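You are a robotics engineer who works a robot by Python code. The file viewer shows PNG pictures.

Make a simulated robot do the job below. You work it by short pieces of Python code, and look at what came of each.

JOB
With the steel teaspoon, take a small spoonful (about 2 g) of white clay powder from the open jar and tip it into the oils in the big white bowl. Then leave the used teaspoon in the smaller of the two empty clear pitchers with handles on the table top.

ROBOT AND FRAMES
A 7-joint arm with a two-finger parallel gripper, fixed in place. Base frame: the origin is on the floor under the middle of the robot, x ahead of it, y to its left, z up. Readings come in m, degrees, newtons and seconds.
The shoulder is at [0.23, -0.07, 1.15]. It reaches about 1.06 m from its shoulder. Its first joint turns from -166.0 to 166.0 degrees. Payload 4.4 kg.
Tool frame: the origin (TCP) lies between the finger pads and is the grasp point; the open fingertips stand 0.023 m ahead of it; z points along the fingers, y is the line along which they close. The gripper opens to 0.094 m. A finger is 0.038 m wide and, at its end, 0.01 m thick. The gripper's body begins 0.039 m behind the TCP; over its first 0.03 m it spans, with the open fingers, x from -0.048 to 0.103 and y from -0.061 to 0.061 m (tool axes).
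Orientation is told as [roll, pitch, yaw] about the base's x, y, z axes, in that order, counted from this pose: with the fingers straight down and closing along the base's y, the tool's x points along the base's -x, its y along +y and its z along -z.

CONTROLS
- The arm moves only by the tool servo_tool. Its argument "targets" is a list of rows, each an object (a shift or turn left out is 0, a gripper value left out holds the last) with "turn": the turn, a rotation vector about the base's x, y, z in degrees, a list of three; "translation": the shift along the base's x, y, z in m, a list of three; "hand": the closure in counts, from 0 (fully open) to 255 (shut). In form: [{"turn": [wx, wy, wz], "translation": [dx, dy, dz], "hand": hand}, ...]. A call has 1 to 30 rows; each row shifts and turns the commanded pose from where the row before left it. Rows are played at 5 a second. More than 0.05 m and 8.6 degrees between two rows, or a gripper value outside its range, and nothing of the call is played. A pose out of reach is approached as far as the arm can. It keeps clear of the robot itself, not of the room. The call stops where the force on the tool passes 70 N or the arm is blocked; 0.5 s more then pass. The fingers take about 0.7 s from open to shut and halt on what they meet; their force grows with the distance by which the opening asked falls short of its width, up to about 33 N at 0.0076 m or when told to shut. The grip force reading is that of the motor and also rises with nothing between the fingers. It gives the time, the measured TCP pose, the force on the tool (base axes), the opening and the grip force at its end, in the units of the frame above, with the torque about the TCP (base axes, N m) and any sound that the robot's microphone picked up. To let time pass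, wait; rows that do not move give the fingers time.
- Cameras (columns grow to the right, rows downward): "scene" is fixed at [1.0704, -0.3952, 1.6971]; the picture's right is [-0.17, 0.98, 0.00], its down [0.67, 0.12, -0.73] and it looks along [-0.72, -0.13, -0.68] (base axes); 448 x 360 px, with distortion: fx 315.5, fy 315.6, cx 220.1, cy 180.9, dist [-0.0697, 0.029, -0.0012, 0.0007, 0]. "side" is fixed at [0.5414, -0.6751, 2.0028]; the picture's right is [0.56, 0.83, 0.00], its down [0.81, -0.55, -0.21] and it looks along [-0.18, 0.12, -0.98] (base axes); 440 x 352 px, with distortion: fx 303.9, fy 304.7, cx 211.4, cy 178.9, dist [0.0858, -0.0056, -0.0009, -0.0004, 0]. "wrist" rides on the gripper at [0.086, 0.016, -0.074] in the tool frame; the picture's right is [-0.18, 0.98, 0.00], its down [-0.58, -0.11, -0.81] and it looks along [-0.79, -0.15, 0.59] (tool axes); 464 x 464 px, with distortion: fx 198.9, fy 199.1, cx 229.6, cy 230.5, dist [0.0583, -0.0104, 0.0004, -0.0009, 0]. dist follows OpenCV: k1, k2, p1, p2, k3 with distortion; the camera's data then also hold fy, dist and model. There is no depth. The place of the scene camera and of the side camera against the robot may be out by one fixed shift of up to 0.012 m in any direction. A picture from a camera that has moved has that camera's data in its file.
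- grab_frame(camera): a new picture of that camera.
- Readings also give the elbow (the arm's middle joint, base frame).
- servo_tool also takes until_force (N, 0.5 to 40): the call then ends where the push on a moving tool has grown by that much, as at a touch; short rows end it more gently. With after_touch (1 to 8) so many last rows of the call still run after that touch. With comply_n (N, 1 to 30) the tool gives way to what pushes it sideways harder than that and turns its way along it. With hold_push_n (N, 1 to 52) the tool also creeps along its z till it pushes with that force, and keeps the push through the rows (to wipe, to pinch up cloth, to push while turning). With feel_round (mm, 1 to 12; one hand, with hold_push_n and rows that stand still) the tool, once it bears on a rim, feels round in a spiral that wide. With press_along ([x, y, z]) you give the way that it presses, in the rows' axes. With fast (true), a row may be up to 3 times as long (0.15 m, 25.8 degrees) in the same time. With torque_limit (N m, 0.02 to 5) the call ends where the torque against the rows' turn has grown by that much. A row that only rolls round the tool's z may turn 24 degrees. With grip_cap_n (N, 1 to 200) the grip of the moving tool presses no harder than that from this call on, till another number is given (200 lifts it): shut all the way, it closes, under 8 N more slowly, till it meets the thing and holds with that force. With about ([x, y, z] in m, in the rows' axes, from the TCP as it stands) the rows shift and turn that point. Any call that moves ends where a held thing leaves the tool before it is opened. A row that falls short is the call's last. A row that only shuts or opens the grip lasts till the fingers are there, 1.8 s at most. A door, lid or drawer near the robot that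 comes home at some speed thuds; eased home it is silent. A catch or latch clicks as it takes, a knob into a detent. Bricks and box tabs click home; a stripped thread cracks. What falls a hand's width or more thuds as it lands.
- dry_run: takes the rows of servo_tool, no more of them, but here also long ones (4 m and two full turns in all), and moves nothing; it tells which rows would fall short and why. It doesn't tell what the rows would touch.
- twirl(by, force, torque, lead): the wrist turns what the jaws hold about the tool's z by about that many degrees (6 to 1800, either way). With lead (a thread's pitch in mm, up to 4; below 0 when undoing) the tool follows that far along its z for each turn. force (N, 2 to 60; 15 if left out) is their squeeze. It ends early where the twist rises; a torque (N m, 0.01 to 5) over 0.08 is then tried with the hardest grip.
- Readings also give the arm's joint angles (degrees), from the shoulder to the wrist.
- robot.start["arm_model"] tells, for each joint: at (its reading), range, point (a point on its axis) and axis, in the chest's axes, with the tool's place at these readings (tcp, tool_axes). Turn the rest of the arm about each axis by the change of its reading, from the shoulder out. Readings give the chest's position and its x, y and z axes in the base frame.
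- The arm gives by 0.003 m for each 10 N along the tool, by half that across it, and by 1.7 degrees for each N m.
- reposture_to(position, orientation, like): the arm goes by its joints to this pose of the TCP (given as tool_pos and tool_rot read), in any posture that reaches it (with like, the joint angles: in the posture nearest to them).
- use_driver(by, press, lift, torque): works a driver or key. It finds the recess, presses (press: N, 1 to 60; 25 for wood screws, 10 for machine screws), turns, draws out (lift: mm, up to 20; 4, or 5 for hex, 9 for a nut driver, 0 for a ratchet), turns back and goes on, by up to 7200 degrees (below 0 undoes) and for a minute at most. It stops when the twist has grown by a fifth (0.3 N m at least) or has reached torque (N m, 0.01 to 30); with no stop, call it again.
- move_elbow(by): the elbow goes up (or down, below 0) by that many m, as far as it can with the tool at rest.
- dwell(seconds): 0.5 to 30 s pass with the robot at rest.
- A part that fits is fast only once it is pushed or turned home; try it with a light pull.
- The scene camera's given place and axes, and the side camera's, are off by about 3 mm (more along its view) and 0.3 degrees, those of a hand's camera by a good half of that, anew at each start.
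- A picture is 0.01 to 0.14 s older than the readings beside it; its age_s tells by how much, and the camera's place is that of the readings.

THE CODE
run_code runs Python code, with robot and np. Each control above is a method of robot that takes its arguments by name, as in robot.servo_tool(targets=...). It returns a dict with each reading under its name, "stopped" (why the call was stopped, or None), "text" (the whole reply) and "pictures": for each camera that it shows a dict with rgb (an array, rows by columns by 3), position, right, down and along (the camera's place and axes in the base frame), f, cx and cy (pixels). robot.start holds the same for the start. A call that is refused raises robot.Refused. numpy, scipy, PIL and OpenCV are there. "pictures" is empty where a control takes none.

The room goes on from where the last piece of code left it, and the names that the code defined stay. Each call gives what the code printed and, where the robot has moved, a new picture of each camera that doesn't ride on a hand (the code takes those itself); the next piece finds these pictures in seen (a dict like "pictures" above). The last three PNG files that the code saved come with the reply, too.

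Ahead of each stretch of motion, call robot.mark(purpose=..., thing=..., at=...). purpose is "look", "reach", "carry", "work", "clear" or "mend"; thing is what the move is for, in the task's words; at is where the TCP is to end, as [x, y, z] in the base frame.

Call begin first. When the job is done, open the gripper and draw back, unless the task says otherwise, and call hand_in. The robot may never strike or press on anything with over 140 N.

Request:
begin()

```text
The code runs in /workdir/runs/start0.
clock: 0.0
tool_pos: [0.3219, -0.3814, 1.2369]
tool_rot: [0.0, 0.1, -0.1]
wrist_force: [-0.2, 0.2, 0.1]
moment: [0.02, -0.05, -0.03]
width: 0.0939
grip_force: 0.0
joint angles: [70.1, -9.9, -3.3, 134.8, -0.7, 55.1, -73.0]
elbow: [0.2147, -0.0329, 1.6171]
chest position: [0.2313, -0.0004, 1.1494]
chest axes: [[1.0, 0.0002, -0.0008], [-0.0002, 1.0, 0.0005], [0.0008, -0.0005, 1.0]]
at 0 s; pictures: scene, side
```

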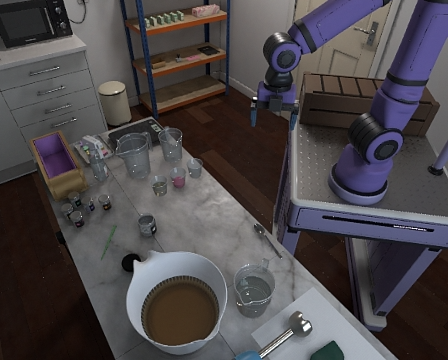

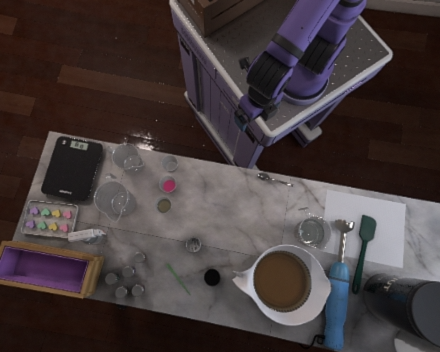

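```python
import cv2, json
from PIL import Image
print(robot.start.keys())
for k,v in robot.start.items():
    if k!='pictures': print(k, v)
P=robot.start['pictures']
for k,p in P.items():
    print(k,{a:b for a,b in p.items() if a!='rgb'})
def save(img,name,s=3,box=None):
    im=Image.fromarray(np.asarray(img).astype(np.uint8))
    if box: im=im.crop(box)
    im=im.resize((int(im.width*s),int(im.height*s)),Image.BICUBIC)
    im.save(name)
save(P['scene']['rgb'],'scene.png',3)
save(P['side']['rgb'],'side.png',3)
w=robot.grab_frame(camera='wrist')
print(w.keys())
```

```text
dict_keys(['stopped', 'text', 'clock', 'tool_pos', 'tool_rot', 'wrist_force', 'moment', 'width', 'grip_force', 'joint angles', 'elbow', 'chest position', 'chest axes', 'pictures', 'arm_model'])
stopped None
text clock: 0.0
tool_pos: [0.3219, -0.3814, 1.2369]
tool_rot: [0.0, 0.1, -0.1]
wrist_force: [-0.2, 0.2, 0.1]
moment: [0.02, -0.05, -0.03]
width: 0.0939
grip_force: 0.0
joint angles: [70.1, -9.9, -3.3, 134.8, -0.7, 55.1, -73.0]
elbow: [0.2147, -0.0329, 1.6171]
chest position: [0.2313, -0.0004, 1.1494]
chest axes: [[1.0, 0.0002, -0.0008], [-0.0002, 1.0, 0.0005], [0.0008, -0.0005, 1.0]]
clock 0.0
tool_pos [0.3219, -0.3814, 1.2369]
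tool_rot [0.0, 0.1, -0.1]
wrist_force [-0.2, 0.2, 0.1]
moment [0.02, -0.05, -0.03]
width 0.0939
grip_force 0.0
joint angles [70.1, -9.9, -3.3, 134.8, -0.7, 55.1, -73.0]
elbow [0.2147, -0.0329, 1.6171]
chest position [0.2313, -0.0004, 1.1494]
chest axes [[1.0, 0.0002, -0.0008], [-0.0002, 1.0, 0.0005], [0.0008, -0.0005, 1.0]]
arm_model {'at': [70.14, -9.93, -3.33, 134.8, -0.7, 55.12, -73.03], 'range': [[-164.0, 164.0], [-84.0, 118.0], [-147.0, 147.0], [2.0, 147.0], [-164.0, 164.0], [-115.0, 115.0], [-172.0, 172.0]], 'point': [[-0.0008, -0.0695, -0.1595], [-0.001, -0.0694, 0.0005], [-0.0093, -0.0466, 0.1383], [-0.017, -0.033, 0.4671], [0.0212, -0.1599, 0.4258], [0.0887, -0.3807, 0.2652], [0.0888, -0.3807, 0.1952]], 'axis': [[0.0008, -0.0005, -1.0], [0.9405, 0.3397, 0.0006], [-0.0594, 0.1627, 0.9849], [0.9584, 0.2853, 0.0107], [0.24, -0.7849, -0.5712], [0.9564, 0.292, 0.0007], [0.0008, -0.0005, -1.0]], 'slides': [False, False, False, False, False, False, False], 'tcp': [0.0889, -0.3808, 0.0882], 'tool_axes': [[-1.0, -0.0001, -0.0008], [-0.0001, 1.0, -0.0005], [0.0008, -0.0005, -1.0]]}
scene {'position': array([ 1.0704, -0.3952,  1.6971]), 'right': array([-0.1747,  0.9846,  0.    ]), 'down': array([ 0.6719,  0.1192, -0.731 ]), 'along': array([-0.7198, -0.1277, -0.6824]), 'f': 315.5, 'cx': 220.1, 'cy': 180.9, 'fy': 315.6, 'dist': array([-0.0697,  0.029 , -0.0012,  0.0007,  0.    ]), 'model': 'radial', 'age_s': 0.111}
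wrist {'position': array([ 0.2342, -0.3663,  1.3122]), 'right': array([0.1829, 0.9832, 0.0016]), 'down': array([ 0.5824, -0.1095,  0.8056]), 'along': array([ 0.7921, -0.1464, -0.5925]), 'f': 198.9, 'cx': 229.6, 'cy': 230.5, 'fy': 199.1, 'dist': array([ 0.0583, -0.0104,  0.0004, -0.0009,  0.    ]), 'model': 'radial', 'age_s': 0.127}
side {'position': array([ 0.5414, -0.6751,  2.0028]), 'right': array([0.5609, 0.8279, 0.    ]), 'down': array([ 0.8087, -0.5479, -0.214 ]), 'along': array([-0.1772,  0.12  , -0.9768]), 'f': 303.9, 'cx': 211.4, 'cy': 178.9, 'fy': 304.7, 'dist': array([ 0.0858, -0.0056, -0.0009, -0.0004,  0.    ]), 'model': 'radial', 'age_s': 0.128}
dict_keys(['stopped', 'text', 'taken', 'pictures'])
at 0 s; pictures: scene.png, side.png
```

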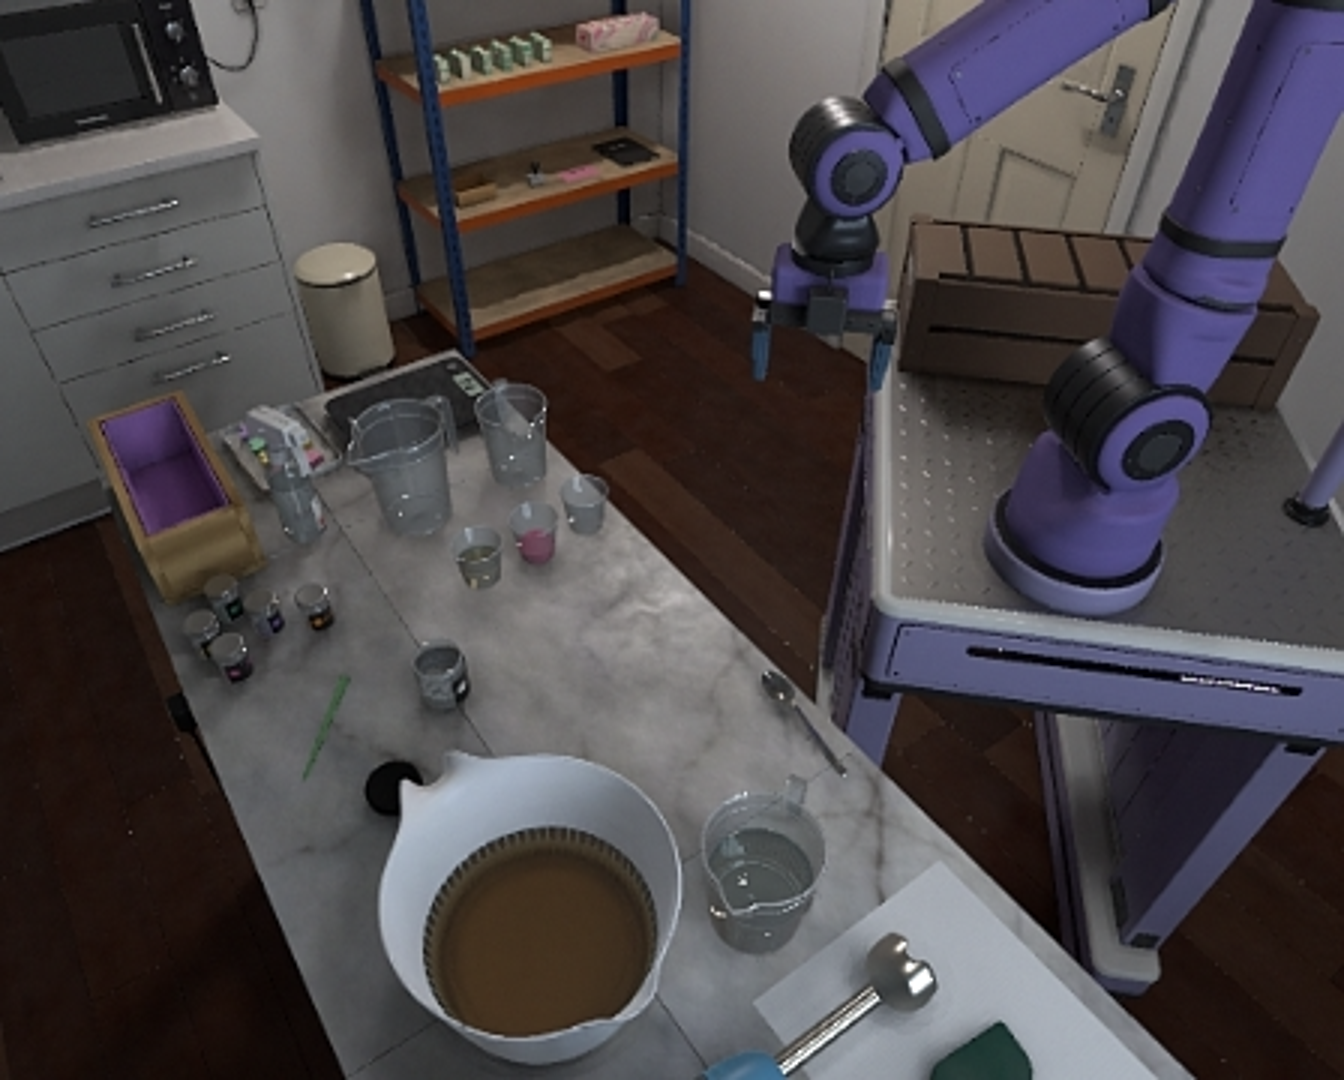

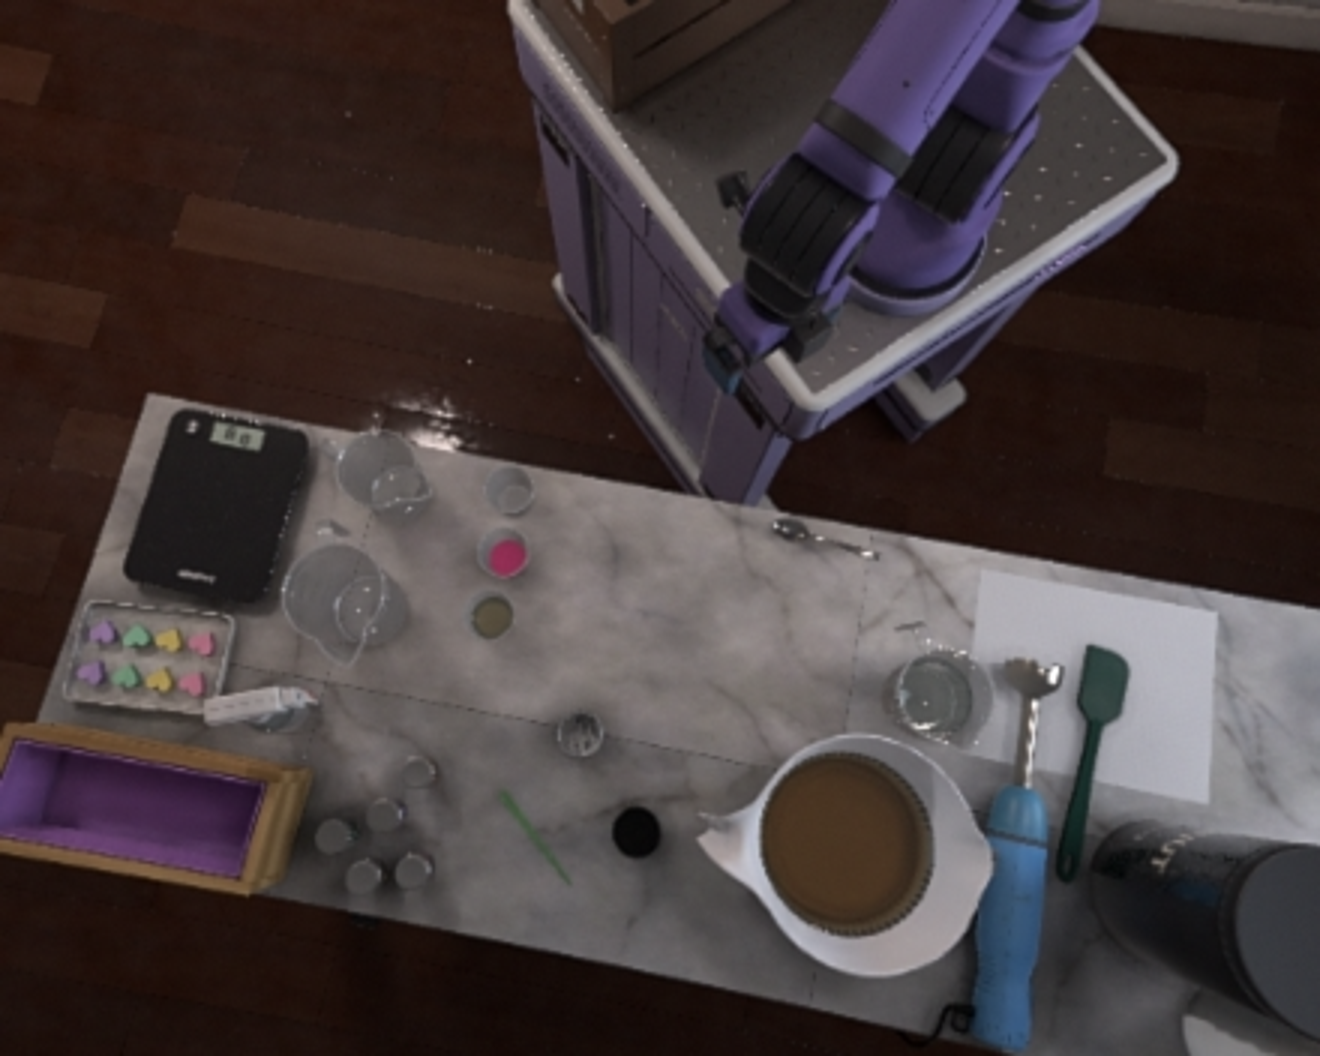

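```python
from scipy.spatial.transform import Rotation as Rot
from scipy.optimize import least_squares
def K(p): return np.array([[p['f'],0,p['cx']],[0,p['fy'],p['cy']],[0,0,1.]])
def Rc(p):
    R=np.array([p['right'],p['down'],p['along']],float)
    U,_,Vt=np.linalg.svd(R); return U@Vt
def ray(p,uv):
    n=cv2.undistortPointsIter(np.array([[uv]],float),K(p),np.array(p['dist'],float),None,None,(cv2.TERM_CRITERIA_COUNT|cv2.TERM_CRITERIA_EPS,50,1e-9))[0,0]
    d=Rc(p).T@np.array([n[0],n[1],1.]); return np.array(p['position'],float), d/np.linalg.norm(d)
def proj(p,X):
    X=np.atleast_2d(np.array(X,float)); c=(X-np.array(p['position']))@Rc(p).T
    uv,_=cv2.projectPoints(c,np.zeros(3),np.zeros(3),K(p),np.array(p['dist'],float)); return uv[:,0]
def onz(p,uv,z):
    o,d=ray(p,uv); return o+d*(z-o[2])/d[2]
def tri(obs):
    A=np.zeros((3,3));b=np.zeros(3);rs=[]
    for p,uv in obs:
        o,d=ray(p,uv);M=np.eye(3)-np.outer(d,d);A+=M;b+=M@o;rs.append((o,M))
    X=np.linalg.solve(A,b)
    return X,[round(float(np.linalg.norm(M@(X-o))),4) for o,M in rs]
def u3(x,y,s=3,o=(0,0)): return (o[0]+(x+.5)/s-.5,o[1]+(y+.5)/s-.5)
sc,sd=P['scene'],P['side']
for n,a,b in [('spoon bowl',(777,686),(790,530)),('spoon end',(843,773),(877,555)),('lid',(395,787),(636,832)),('pip a',(346,677),(503,792)),('pip b',(305,779),(570,884)),('paper',(941,862),(983,570)),('paper2',(753,1001),(966,757)),('jar top',(440,662),(580,735)),('table corner',(457,349),(148,394)),('spout',(421,768),(699,825))]:
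    print(n,tri([(sc,u3(*a)),(sd,u3(*b))]))
save(w['pictures']['wrist']['rgb'],'wrist.png',2.5)
save(sc['rgb'],'a.png',10,(120,195,180,250))
save(sd['rgb'],'b.png',10,(165,220,235,295))
```

```text
spoon bowl (array([ 0.44334304, -0.38299651,  0.92151382]), [0.0016, 0.0016])
spoon end (array([ 0.52622952, -0.30925147,  0.90393091]), [0.0016, 0.0016])
lid (array([ 0.62661785, -0.73203031,  0.91610394]), [0.0006, 0.0006])
pip a (array([ 0.50582058, -0.83464225,  0.91273609]), [0.0016, 0.0016])
pip b (array([ 0.63100386, -0.82453379,  0.90993402]), [0.001, 0.001])
paper (array([ 0.61130205, -0.21834471,  0.91048487]), [0.0015, 0.0015])
paper2 (array([ 0.76745517, -0.37413397,  0.92170232]), [0.0005, 0.0005])
jar top (array([ 0.50347133, -0.72374037,  0.95832207]), [0.0001, 0.0001])
table corner (array([-0.14538573, -0.93805487,  0.9100017 ]), [0.0004, 0.0004])
spout (array([ 0.65315251, -0.67360812,  1.00604653]), [0.0056, 0.0056])
at 0 s; pictures: wrist.png, a.png, b.png
```

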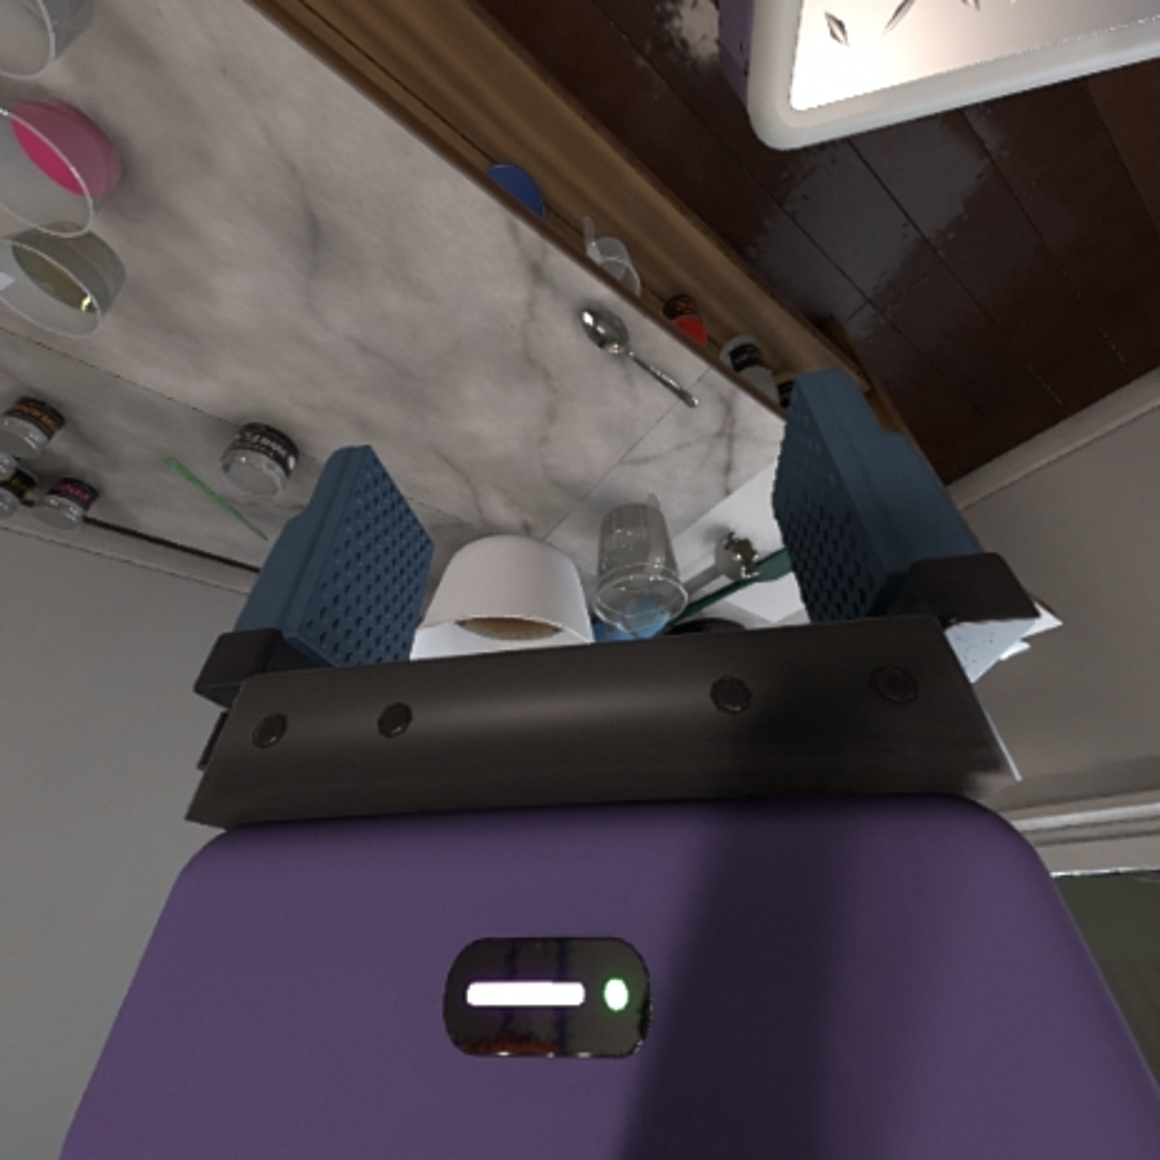

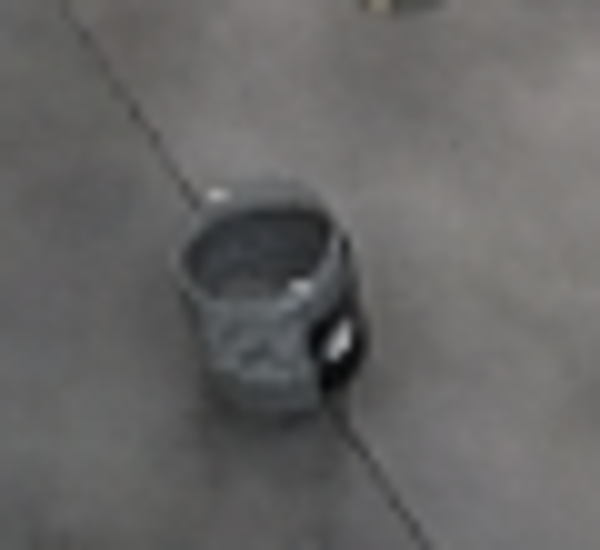

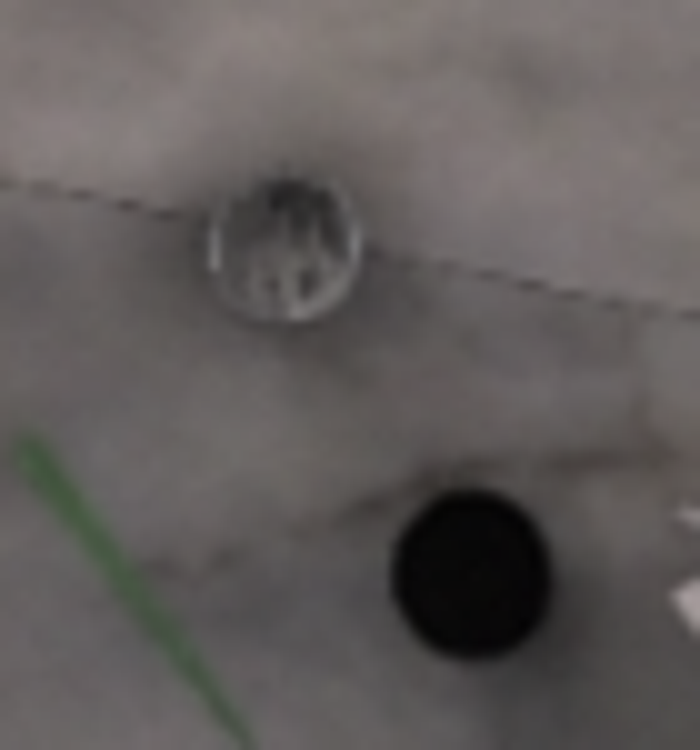

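```python
w0=w['pictures']['wrist']
def gam(img,g=0.7): return (255*(np.asarray(img)/255.)**g).astype(np.uint8)
def crop(p,box,s,g=1.0):
    im=Image.fromarray(gam(p['rgb'],g)).crop(box); return np.array(im.resize((int(im.width*s),int(im.height*s)),Image.BICUBIC))
Image.fromarray(crop(w0,(220,110,290,175),14)).save('a.png')
Image.fromarray(crop(w0,(75,155,135,210),14,0.8)).save('b.png')
Image.fromarray(np.hstack([crop(sc,(245,215,290,265),14,.8),crop(sd,(250,160,300,210),14,.8)])).save('c.png')
```

```text
at 0 s; pictures: a.png, b.png, c.png
```

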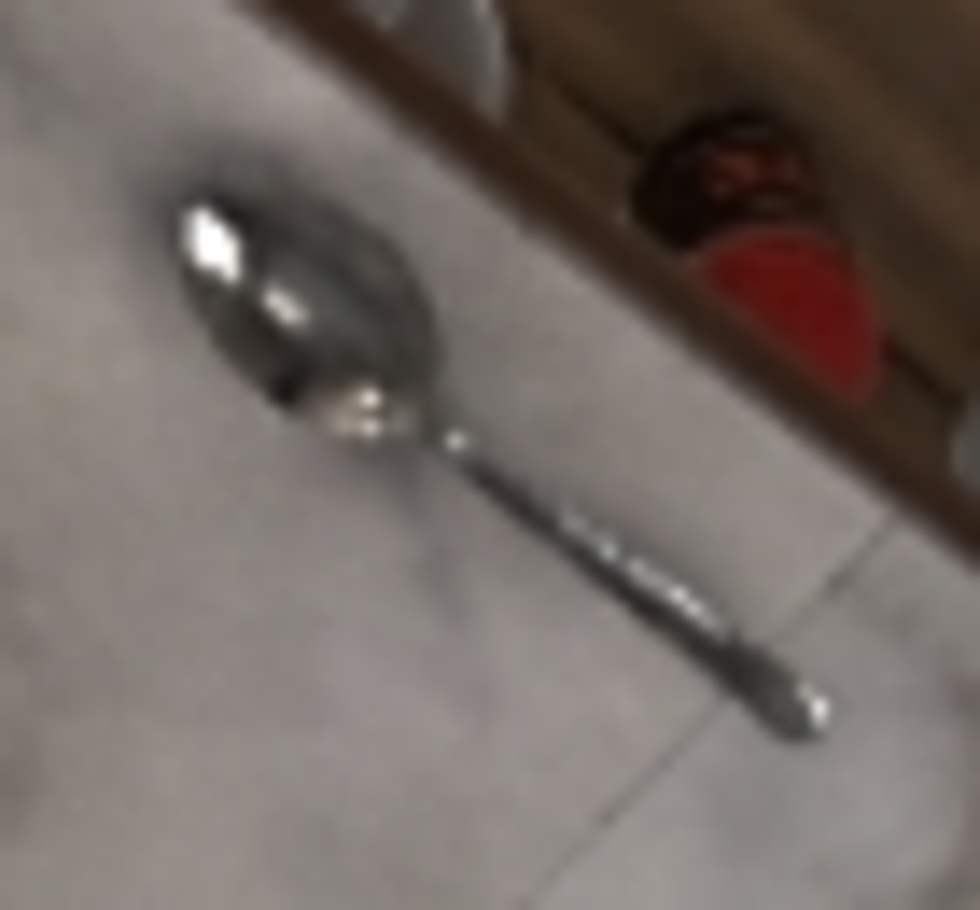

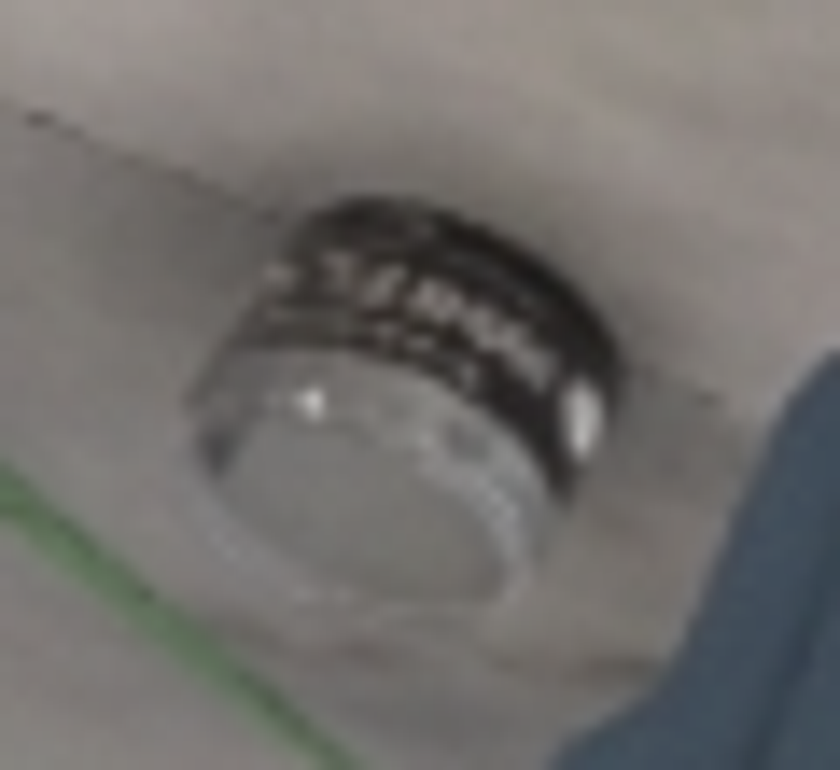

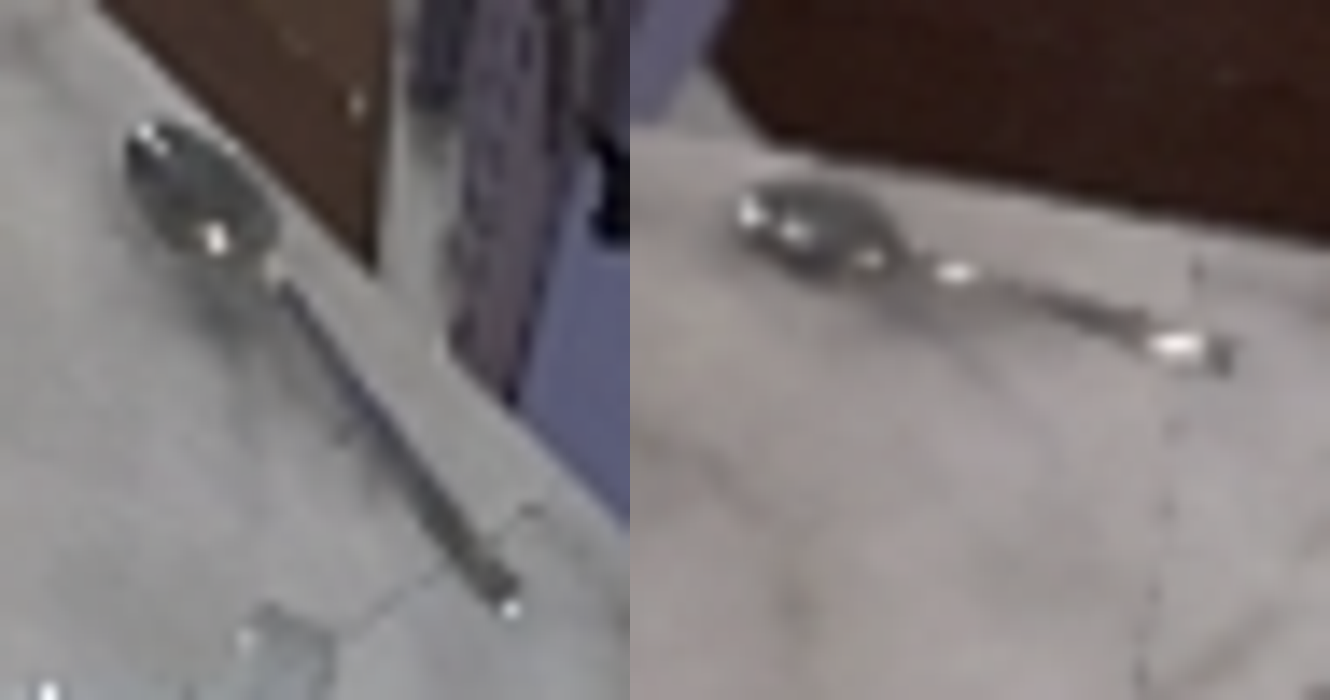

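```python
feat={
'tip':(u3(135,128,14,(245,215)),u3(100,205,14,(250,160)),u3(185,200,14,(220,110))),
'end':(u3(512,608,14,(245,215)),u3(605,358,14,(250,160)),u3(815,730,14,(220,110))),
'neck':(u3(275,270,14,(245,215)),u3(285,258,14,(250,160)),u3(450,435,14,(220,110))),
'pipa':(u3(346,676),u3(503,790),u3(168,460,2.5)),
'pipb':(u3(305,779),u3(570,884),u3(267,539,2.5)),
'jar':(u3(265,245,10,(120,195)),u3(285,250,10,(165,220)),u3(362,510,14,(75,155))),
'seam':(u3(545,505,14,(245,215)),u3(572,228,14,(250,160)),u3(900,510,14,(220,110))),
}
for n,(a,b,c) in feat.items():
    print(n,tri([(sc,a),(sd,b)]),tri([(sc,a),(sd,b),(w0,c)]), onz(w0,c,0.91))
Image.fromarray(crop(sc,(95,110,215,205),10,.8)).save('a.png')
Image.fromarray(crop(sd,(85,130,185,230),11,.8)).save('b.png')
```

```text
tip (array([ 0.42406606, -0.39758563,  0.91851354]), [0.0028, 0.0028]) (array([ 0.42351619, -0.3964593 ,  0.91703846]), [0.0037, 0.002, 0.0018]) [ 0.42686187 -0.39513323  0.91      ]
end (array([ 0.52901188, -0.30816689,  0.904977  ]), [0.0014, 0.0014]) (array([ 0.53002423, -0.30813259,  0.90739951]), [0.0019, 0.0015, 0.0013]) [ 0.52909306 -0.30740405  0.91      ]
neck (array([ 0.46193361, -0.365128  ,  0.92122919]), [0.0009, 0.0009]) (array([ 0.46154745, -0.36391791,  0.92011191]), [0.002, 0.0, 0.002]) [ 0.46747849 -0.36181315  0.91      ]
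pipa (array([ 0.50443656, -0.83418355,  0.91313749]), [0.0024, 0.0024]) (array([ 0.50309371, -0.83493887,  0.90860995]), [0.0035, 0.0022, 0.0016]) [ 0.50114159 -0.83092739  0.91      ]
pipb (array([ 0.63100386, -0.82453379,  0.90993402]), [0.001, 0.001]) (array([ 0.63075226, -0.82459074,  0.90648452]), [0.0025, 0.0005, 0.0021]) [ 0.62653571 -0.81761908  0.91      ]
jar (array([ 0.50358403, -0.72329274,  0.96465411]), [0.0001, 0.0001]) (array([ 0.50172049, -0.72346524,  0.95817325]), [0.0032, 0.0016, 0.0028]) [ 0.53637568 -0.76760394  0.91      ]
seam (array([ 0.49785129, -0.29783056,  0.90275535]), [0.0059, 0.0059]) (array([ 0.49751144, -0.29634678,  0.90197727]), [0.0071, 0.0047, 0.0025]) [ 0.4925379  -0.29522431  0.91      ]
at 0 s; pictures: a.png, b.png
```

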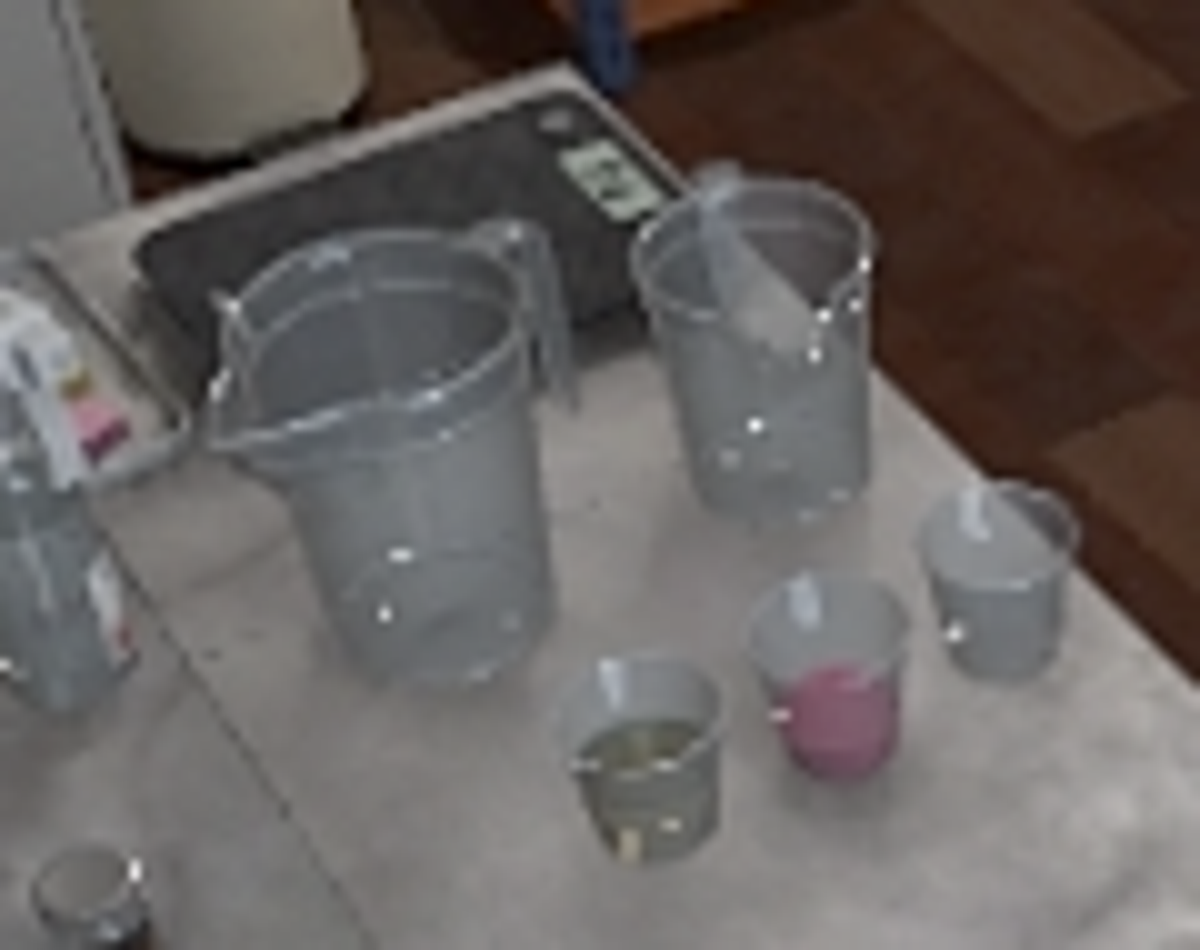

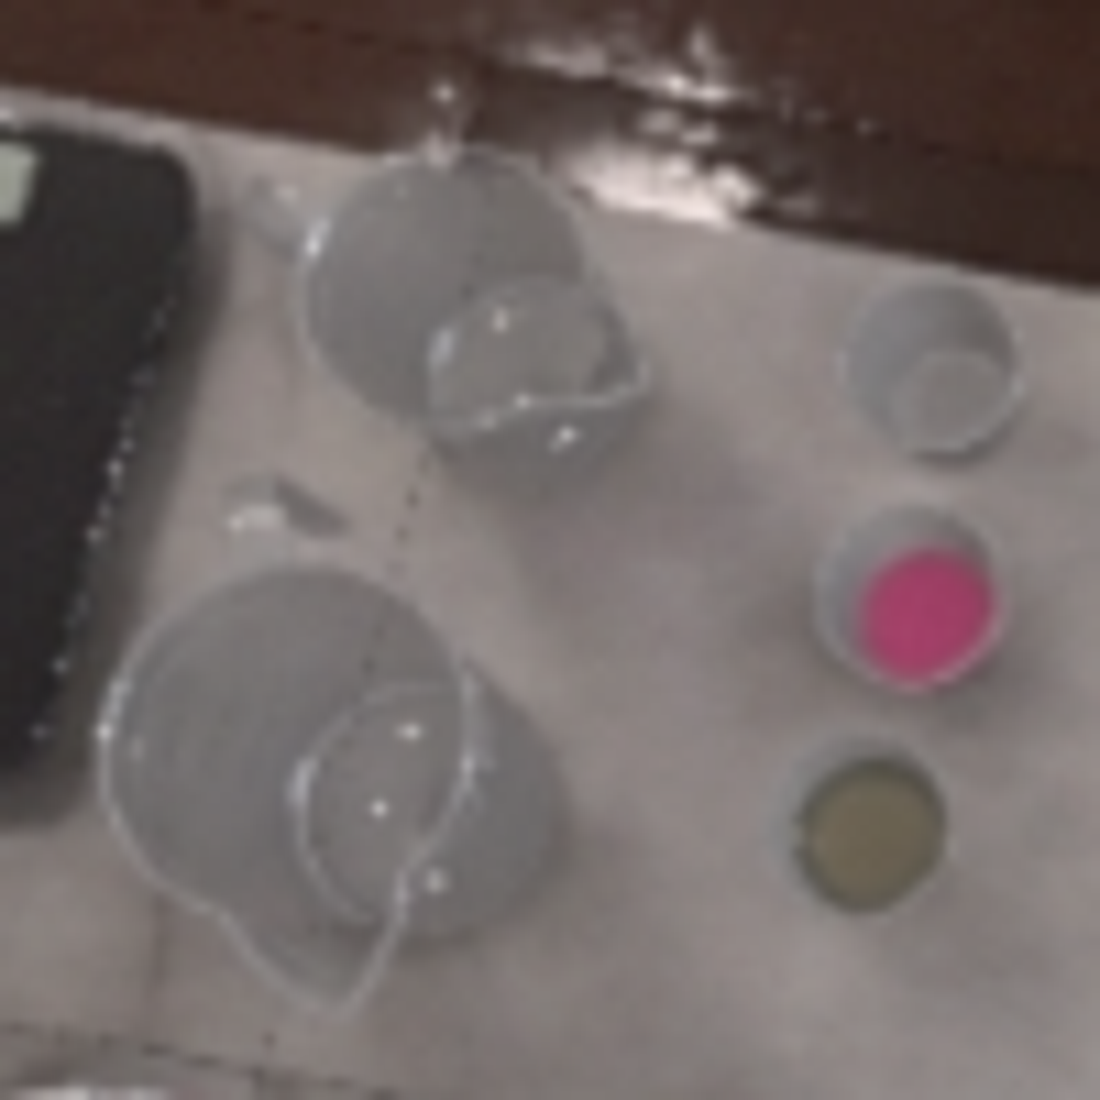

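```python
def fitcirc(obs,x0):
    def res(x):
        r=[]
        for p,pts in obs:
            for uv in pts:
                o,d=ray(p,uv); X=o+d*(x[2]-o[2])/d[2]
                t=np.linspace(0,2*np.pi,720); C=np.c_[x[0]+x[3]*np.cos(t),x[1]+x[3]*np.sin(t),np.full_like(t,x[2])]
                q=proj(p,C); dd=np.linalg.norm(q-np.array(uv),axis=1).min()
                r.append(dd*np.sign(np.hypot(X[0]-x[0],X[1]-x[1])-x[3]))
        return np.array(r)
    s=least_squares(res,x0,diff_step=1e-3,x_scale=0.01); return s.x.round(4),np.abs(s.fun).mean().round(2)
A=lambda L,s,o:[u3(x,y,s,o) for x,y in L]
print('small',fitcirc([(sc,A([(635,260),(660,215),(760,182),(830,190),(870,235),(660,300),(710,316)],10,(95,110))),(sd,A([(303,290),(320,225),(380,165),(470,150),(545,185),(330,365),(400,420),(450,432)],11,(85,130)))],[0.1,-0.78,1.02,0.045]))
print('small base',fitcirc([(sc,A([(700,500),(780,530),(850,505),(868,470)],10,(95,110))),(sd,A([(430,370),(470,295),(540,275),(640,400),(560,480),(470,465)],11,(85,130)))],[0.1,-0.78,.91,0.035]))
print('big',fitcirc([(sc,A([(240,310),(330,250),(420,232),(500,255),(522,300),(490,360),(410,400)],10,(95,110))),(sd,A([(103,740),(130,670),(200,595),(300,565),(400,600),(465,690),(465,790),(140,860)],11,(85,130)))],[0.2,-0.88,1.05,0.055]))
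print('bowl',fitcirc([(sc,A([(550,756),(620,775),(665,825),(682,880),(380,900),(395,965),(450,1020),(530,1037)],3,(0,0))),(sd,A([(860,735),(800,750),(930,760),(790,930),(860,973),(930,960)],3,(0,0)))],[0.7,-0.55,1.03,0.11]))
print('oil',fitcirc([(sc,A([(540,848),(437,940),(648,930),(470,875),(615,875)],3,(0,0))),(sd,A([(765,840),(840,760),(927,845),(850,928),(785,785),(905,905)],3,(0,0)))],[0.7,-0.55,.95,0.09]))
jo=[(sc,A([(185,255),(215,198),(275,180),(330,205),(340,240),(300,290),(240,305),(200,290)],10,(120,195))),(sd,A([(213,250),(357,255),(285,320),(285,175),(235,300),(335,300)],10,(165,220))),(w0,A([(200,450),(230,405),(310,400),(420,435),(510,510),(515,580),(440,605),(310,590),(225,530)],14,(75,155)))]
print('jar',fitcirc(jo,[0.5,-0.72,.96,0.025]),fitcirc(jo[:2],[0.5,-0.72,.96,0.025]))
```

```text
small (array([ 0.137 , -0.7491,  1.0203,  0.0439]), np.float64(0.41))
small base (array([ 0.136 , -0.75  ,  0.9133,  0.0357]), np.float64(0.4))
big (array([ 0.2403, -0.8529,  1.0497,  0.0512]), np.float64(0.24))
bowl (array([ 0.757 , -0.5466,  1.043 ,  0.1104]), np.float64(0.5))
oil (array([ 0.7608, -0.548 ,  0.9453,  0.0862]), np.float64(0.52))
jar (array([ 0.5011, -0.7228,  0.9578,  0.0238]), np.float64(0.7)) (array([ 0.5034, -0.7235,  0.9661,  0.0237]), np.float64(0.22))
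at 0 s; pictures: none, as the robot has not moved
```

```python
R0=np.diag([-1.,1,-1])
def Rof(rpy): return Rot.from_euler('xyz',rpy,degrees=True).as_matrix()@R0
def rpyof(R): return Rot.from_matrix(R@R0.T).as_euler('xyz',degrees=True)
st=robot.start
Rt=Rof(st['tool_rot']); pt=np.array(st['tool_pos'])
print('cam in tool',Rt.T@(w0['position']-pt),Rc(w0)@Rt)
def ontooly(p,uv,y,pt,Rt):
    o,d=ray(p,uv); o=Rt.T@(o-pt); d=Rt.T@d; return (o+d*(y-o[1])/d[1]).round(4)
for uv in [(370,447),(434,543),(412,655),(297,635),(335,665)]: print('L',ontooly(w0,u3(*uv,2.5),-0.047,pt,Rt))
for uv in [(800,377),(773,497),(812,620),(880,612),(893,580)]: print('R',ontooly(w0,u3(*uv,2.5),0.047,pt,Rt))
print('stand corner',tri([(sc,u3(880,603)),(sd,u3(808,408)),(w0,u3(775,125,2.5))]))
print('lye',fitcirc([(sc,A([(703,845),(720,805),(765,791),(810,812),(826,850),(805,890)],3,(0,0))),(sd,A([(896,695),(915,655),(950,645),(992,690),(975,730)],3,(0,0))),(w0,A([(595,598),(615,570),(645,563),(686,595),(665,620)],2.5,(0,0)))],[0.68,-0.36,1.02,0.045]))
print('lye handle',tri([(sc,u3(797,780)),(sd,u3(915,627))]))
Image.fromarray(crop(w0,(70,130,430,290),3.6,.7)).save('a.png')
Image.fromarray(np.hstack([crop(sc,(235,20,315,140),7,.7),crop(sd,(220,30,310,150),7,.7)])).save('b.png')
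fs=[robot.grab_frame(camera='side')['pictures']['side']['rgb'].astype(float) for i in range(6)]
fc=[robot.grab_frame(camera='scene')['pictures']['scene']['rgb'].astype(float) for i in range(6)]
def stretch(a,lo,hi): return np.clip((a-lo)/(hi-lo)*255,0,255).astype(np.uint8)
a=cv2.resize(stretch(np.mean(fs,0)[230:260,178:208],30,150),None,fx=22,fy=22,interpolation=cv2.INTER_LANCZOS4)
b=cv2.resize(stretch(np.mean(fc,0)[210:240,132:162],30,150),None,fx=22,fy=22,interpolation=cv2.INTER_LANCZOS4)
Image.fromarray(np.hstack([a,b])).save('c.png')
```

```text
cam in tool [ 0.08785751  0.01494691 -0.07514677] [[-0.18113009  0.9834574  -0.00185184]
 [-0.58110734 -0.10854526 -0.80655575]
 [-0.79341423 -0.1450154   0.59115513]]
L [ 0.0195 -0.047   0.0208]
L [-0.0172 -0.047   0.0215]
L [-0.0184 -0.047  -0.0151]
L [ 0.0202 -0.047  -0.0307]
L [ 0.0084 -0.047  -0.0308]
R [0.0263 0.047  0.0116]
R [-0.007   0.047   0.0132]
R [-0.0083  0.047  -0.0211]
R [ 0.0192  0.047  -0.0362]
R [ 0.026   0.047  -0.0354]
stand corner (array([ 0.33408622, -0.28019105,  0.95043753]), [0.0041, 0.002, 0.0059])
lye (array([ 0.681 , -0.3795,  1.0137,  0.0497]), np.float64(1.03))
lye handle (array([ 0.6133211 , -0.35914094,  1.01095286]), [0.0011, 0.0011])
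at 0 s; pictures: a.png, b.png, c.png
```

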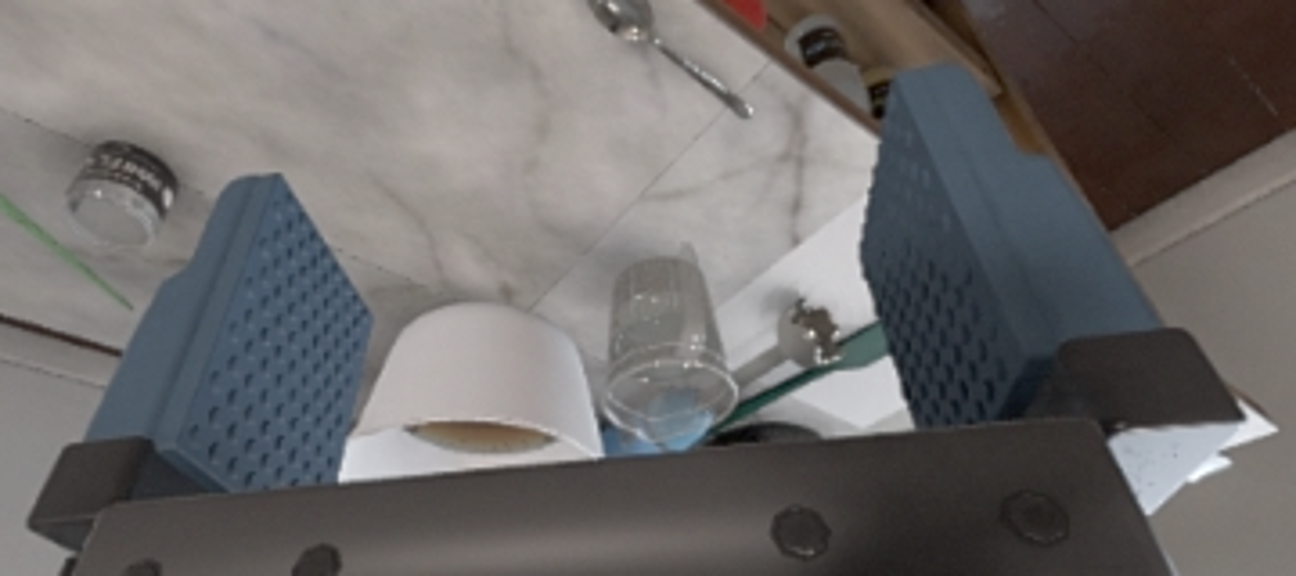

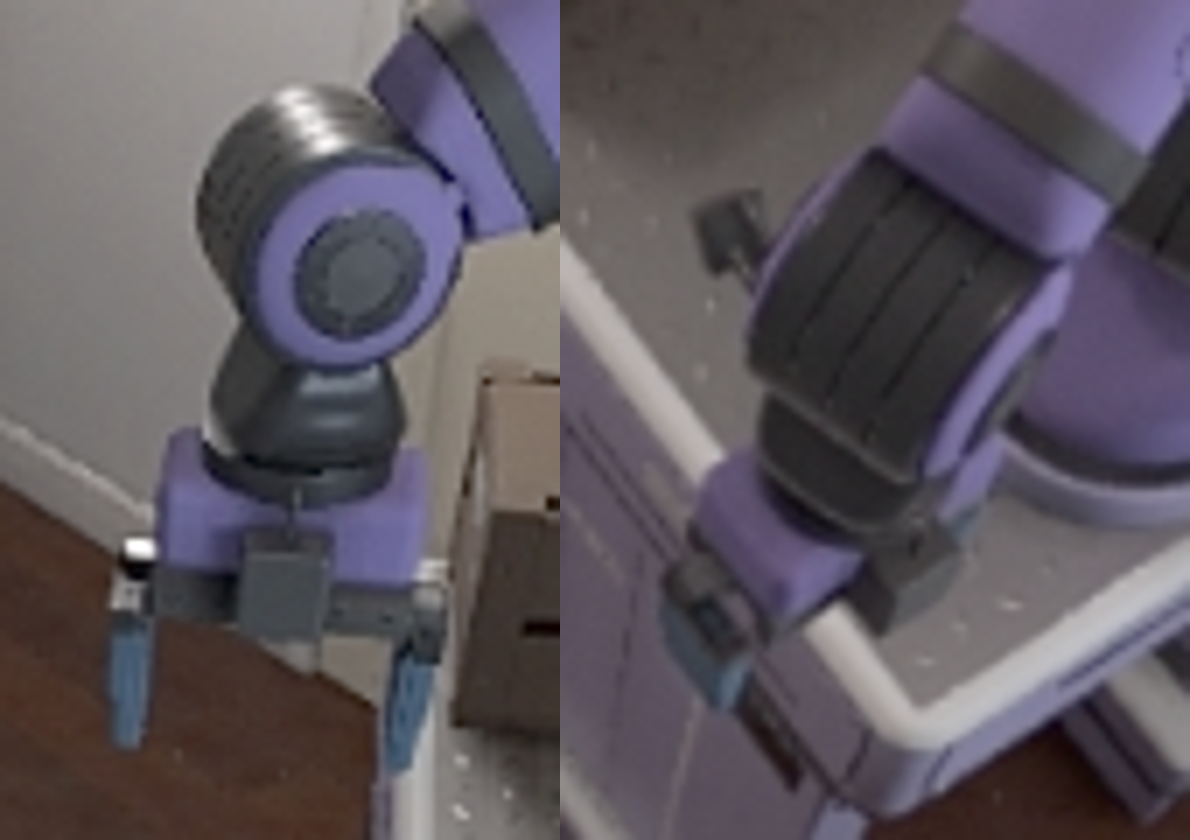

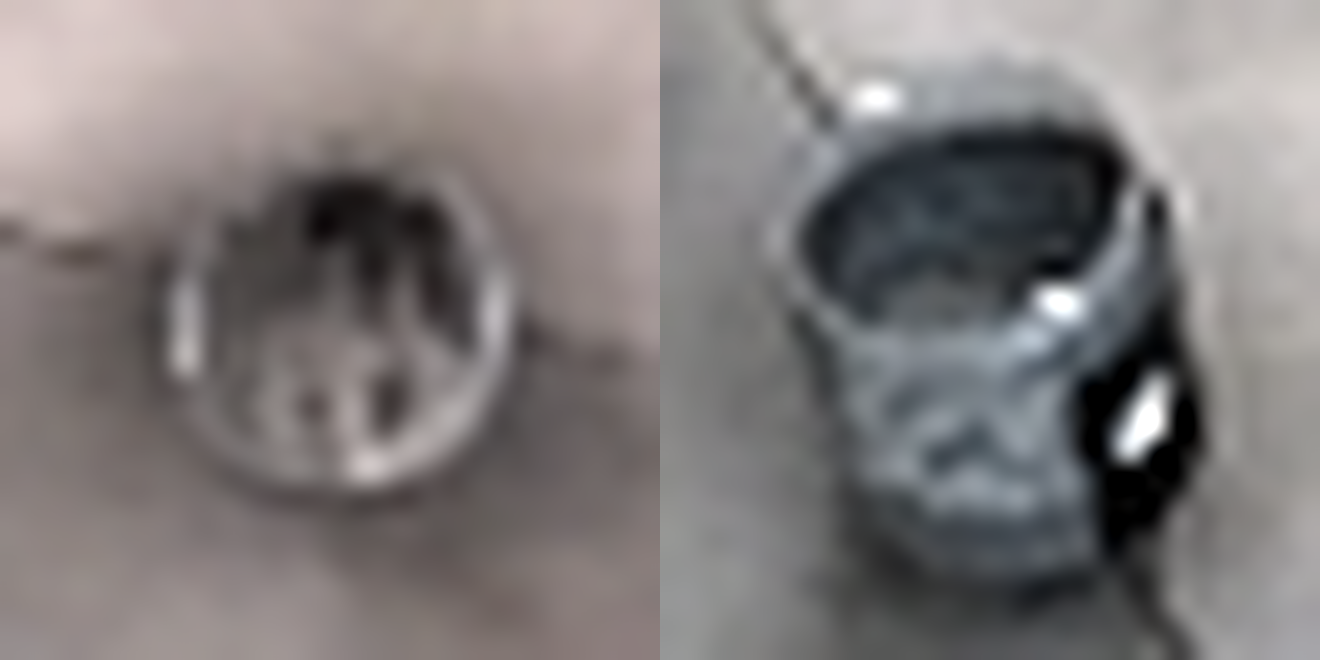

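```python
def toolR(yaw,pitch,roll=0):
    # yaw: heading of the fingers (deg, base), pitch: below horizontal; camera side up
    h=np.array([np.cos(np.radians(yaw)),np.sin(np.radians(yaw)),0]);u=np.array([0,0,1.])
    c,s=np.cos(np.radians(pitch)),np.sin(np.radians(pitch))
    z=c*h-s*u; x=s*h+c*u
    R=np.c_[x,np.cross(z,x),z]
    return R@Rot.from_euler('z',roll,degrees=True).as_matrix()
cur={'p':np.array(st['tool_pos']),'R':Rof(st['tool_rot'])}
def upd(r):
    cur['p']=np.array(r['tool_pos']);cur['R']=Rof(r['tool_rot']);cur['r']=r
    print({k:r[k] for k in ['stopped','clock','tool_pos','tool_rot','wrist_force','moment','width','grip_force','joint angles'] if k in r})
    extra=[l for l in r['text'].split('\n') if not any(l.startswith(k) for k in ['clock','tool_pos','tool_rot','wrist_force','moment','width','grip_force','joint angles','elbow','chest'])]
    if extra: print(extra)
    return r
def rows_of(poses,hands=None,p0=None,Rs=None):
    p=cur['p'] if p0 is None else p0; R=cur['R'] if Rs is None else Rs; rows=[]
    for i,(q,Q) in enumerate(poses):
        row={'translation':[float(v) for v in (q-p)],'turn':[float(v) for v in Rot.from_matrix(Q@R.T).as_rotvec(degrees=True)]}
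        if hands is not None and hands[i] is not None: row['hand']=int(round(hands[i]))
        rows.append(row);p,R=q,Q
    return rows
def ease(n): 
    t=np.arange(1,n+1)/n; return 0.5-0.5*np.cos(np.pi*t)
def slerp(Ra,Rb,s): return Rot.from_rotvec(s*Rot.from_matrix(Rb@Ra.T).as_rotvec()).as_matrix()@Ra
def bez(pts,s):
    pts=[np.array(p,float) for p in pts]
    while len(pts)>1: pts=[a*(1-s)+b*s for a,b in zip(pts[:-1],pts[1:])]
    return pts[0]
def mx(rows): return len(rows),round(max(np.linalg.norm(r['translation']) for r in rows),4),round(max(np.linalg.norm(r['turn']) for r in rows),2)
tip0=np.array([0.4235,-0.3965,0.917]); end0=np.array([0.530,-0.308,0.907])
d0=(tip0-end0);d0[2]=0;d0/=np.linalg.norm(d0); yaw0=np.degrees(np.arctan2(d0[1],d0[0])); print(d0,yaw0)
TH=40
Rg=toolR(yaw0,TH); corner=np.array([-0.019,0,0.023])
cpt=end0+0.028*d0; cpt[2]=0.905+0.045
ppre=cpt-Rg@corner; print(ppre,rpyof(Rg))
n=16;S=ease(n)
poses=[(bez([cur['p'],[0.47,-0.33,1.2],ppre],s),slerp(cur['R'],Rg,s)) for s in S]
rows=rows_of(poses,[160*s for s in S]);print(mx(rows))
print(robot.dry_run(targets=rows)['text'])
# later poses
seq=[(ppre,Rg),(np.array([0.5,-0.66,1.08]),toolR(-90,100)),(np.array([0.5,-0.70,1.03]),toolR(-90,120)),(np.array([0.5,-0.62,1.03]),toolR(-90,45)),(np.array([0.72,-0.45,1.13]),toolR(-70,45)),(np.array([0.75,-0.55,1.13]),toolR(-70,125)),(np.array([0.14,-0.75,1.15]),toolR(-100,120))]
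print(robot.dry_run(targets=rows_of(seq))['text'])
```

```text
[-0.76910845 -0.63911829  0.        ] -140.27389595735178
[ 0.51262281 -0.3224402   0.97933896] [-3.18055468e-15  5.00000000e+01  3.97261040e+01]
(16, np.float64(0.0331), np.float64(6.15))
every row is in reach
every row is in reach
at 0 s; pictures: scene, side
```

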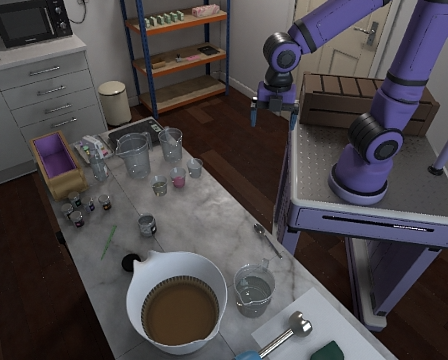

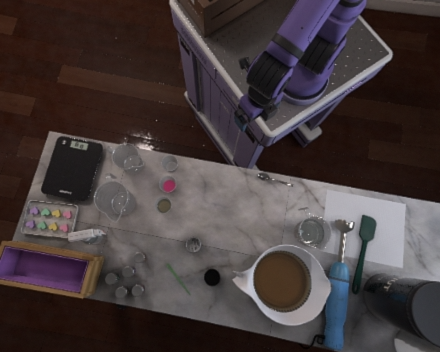

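```python
robot.mark(purpose='reach',thing='steel teaspoon',at=[float(v) for v in ppre])
r=upd(robot.servo_tool(targets=rows))
cmd={'p':ppre.copy(),'R':Rg.copy()}
def wr():
    p=robot.grab_frame(camera='wrist')['pictures']['wrist']; p['tp']=cur['p'].copy(); p['tR']=cur['R'].copy(); return p
w1=wr()
print('cam in tool',cur['R'].T@(w1['position']-cur['p']),Rc(w1)@cur['R'])
save(w1['rgb'],'wrist.png',2.5)
```

```text
{'stopped': None, 'clock': 4.6, 'tool_pos': [0.5102, -0.3218, 0.9794], 'tool_rot': [0.3, 49.7, 40.0], 'wrist_force': [-0.7, 0.0, -0.6], 'moment': [0.02, 0.01, 0.0], 'width': 0.035, 'grip_force': 0.0, 'joint angles': [37.5, 38.0, 16.3, 134.5, -62.9, 62.4, -4.0]}
["joints allow a turn about the tool's z of: [300.0, -180.0]"]
cam in tool [ 0.08875454  0.01707729 -0.07522159] [[-0.18572926  0.98260017  0.00124125]
 [-0.58296729 -0.10917433 -0.80512738]
 [-0.79098279 -0.15025932  0.59310063]]
at 5 s; pictures: scene, side, wrist.png
```

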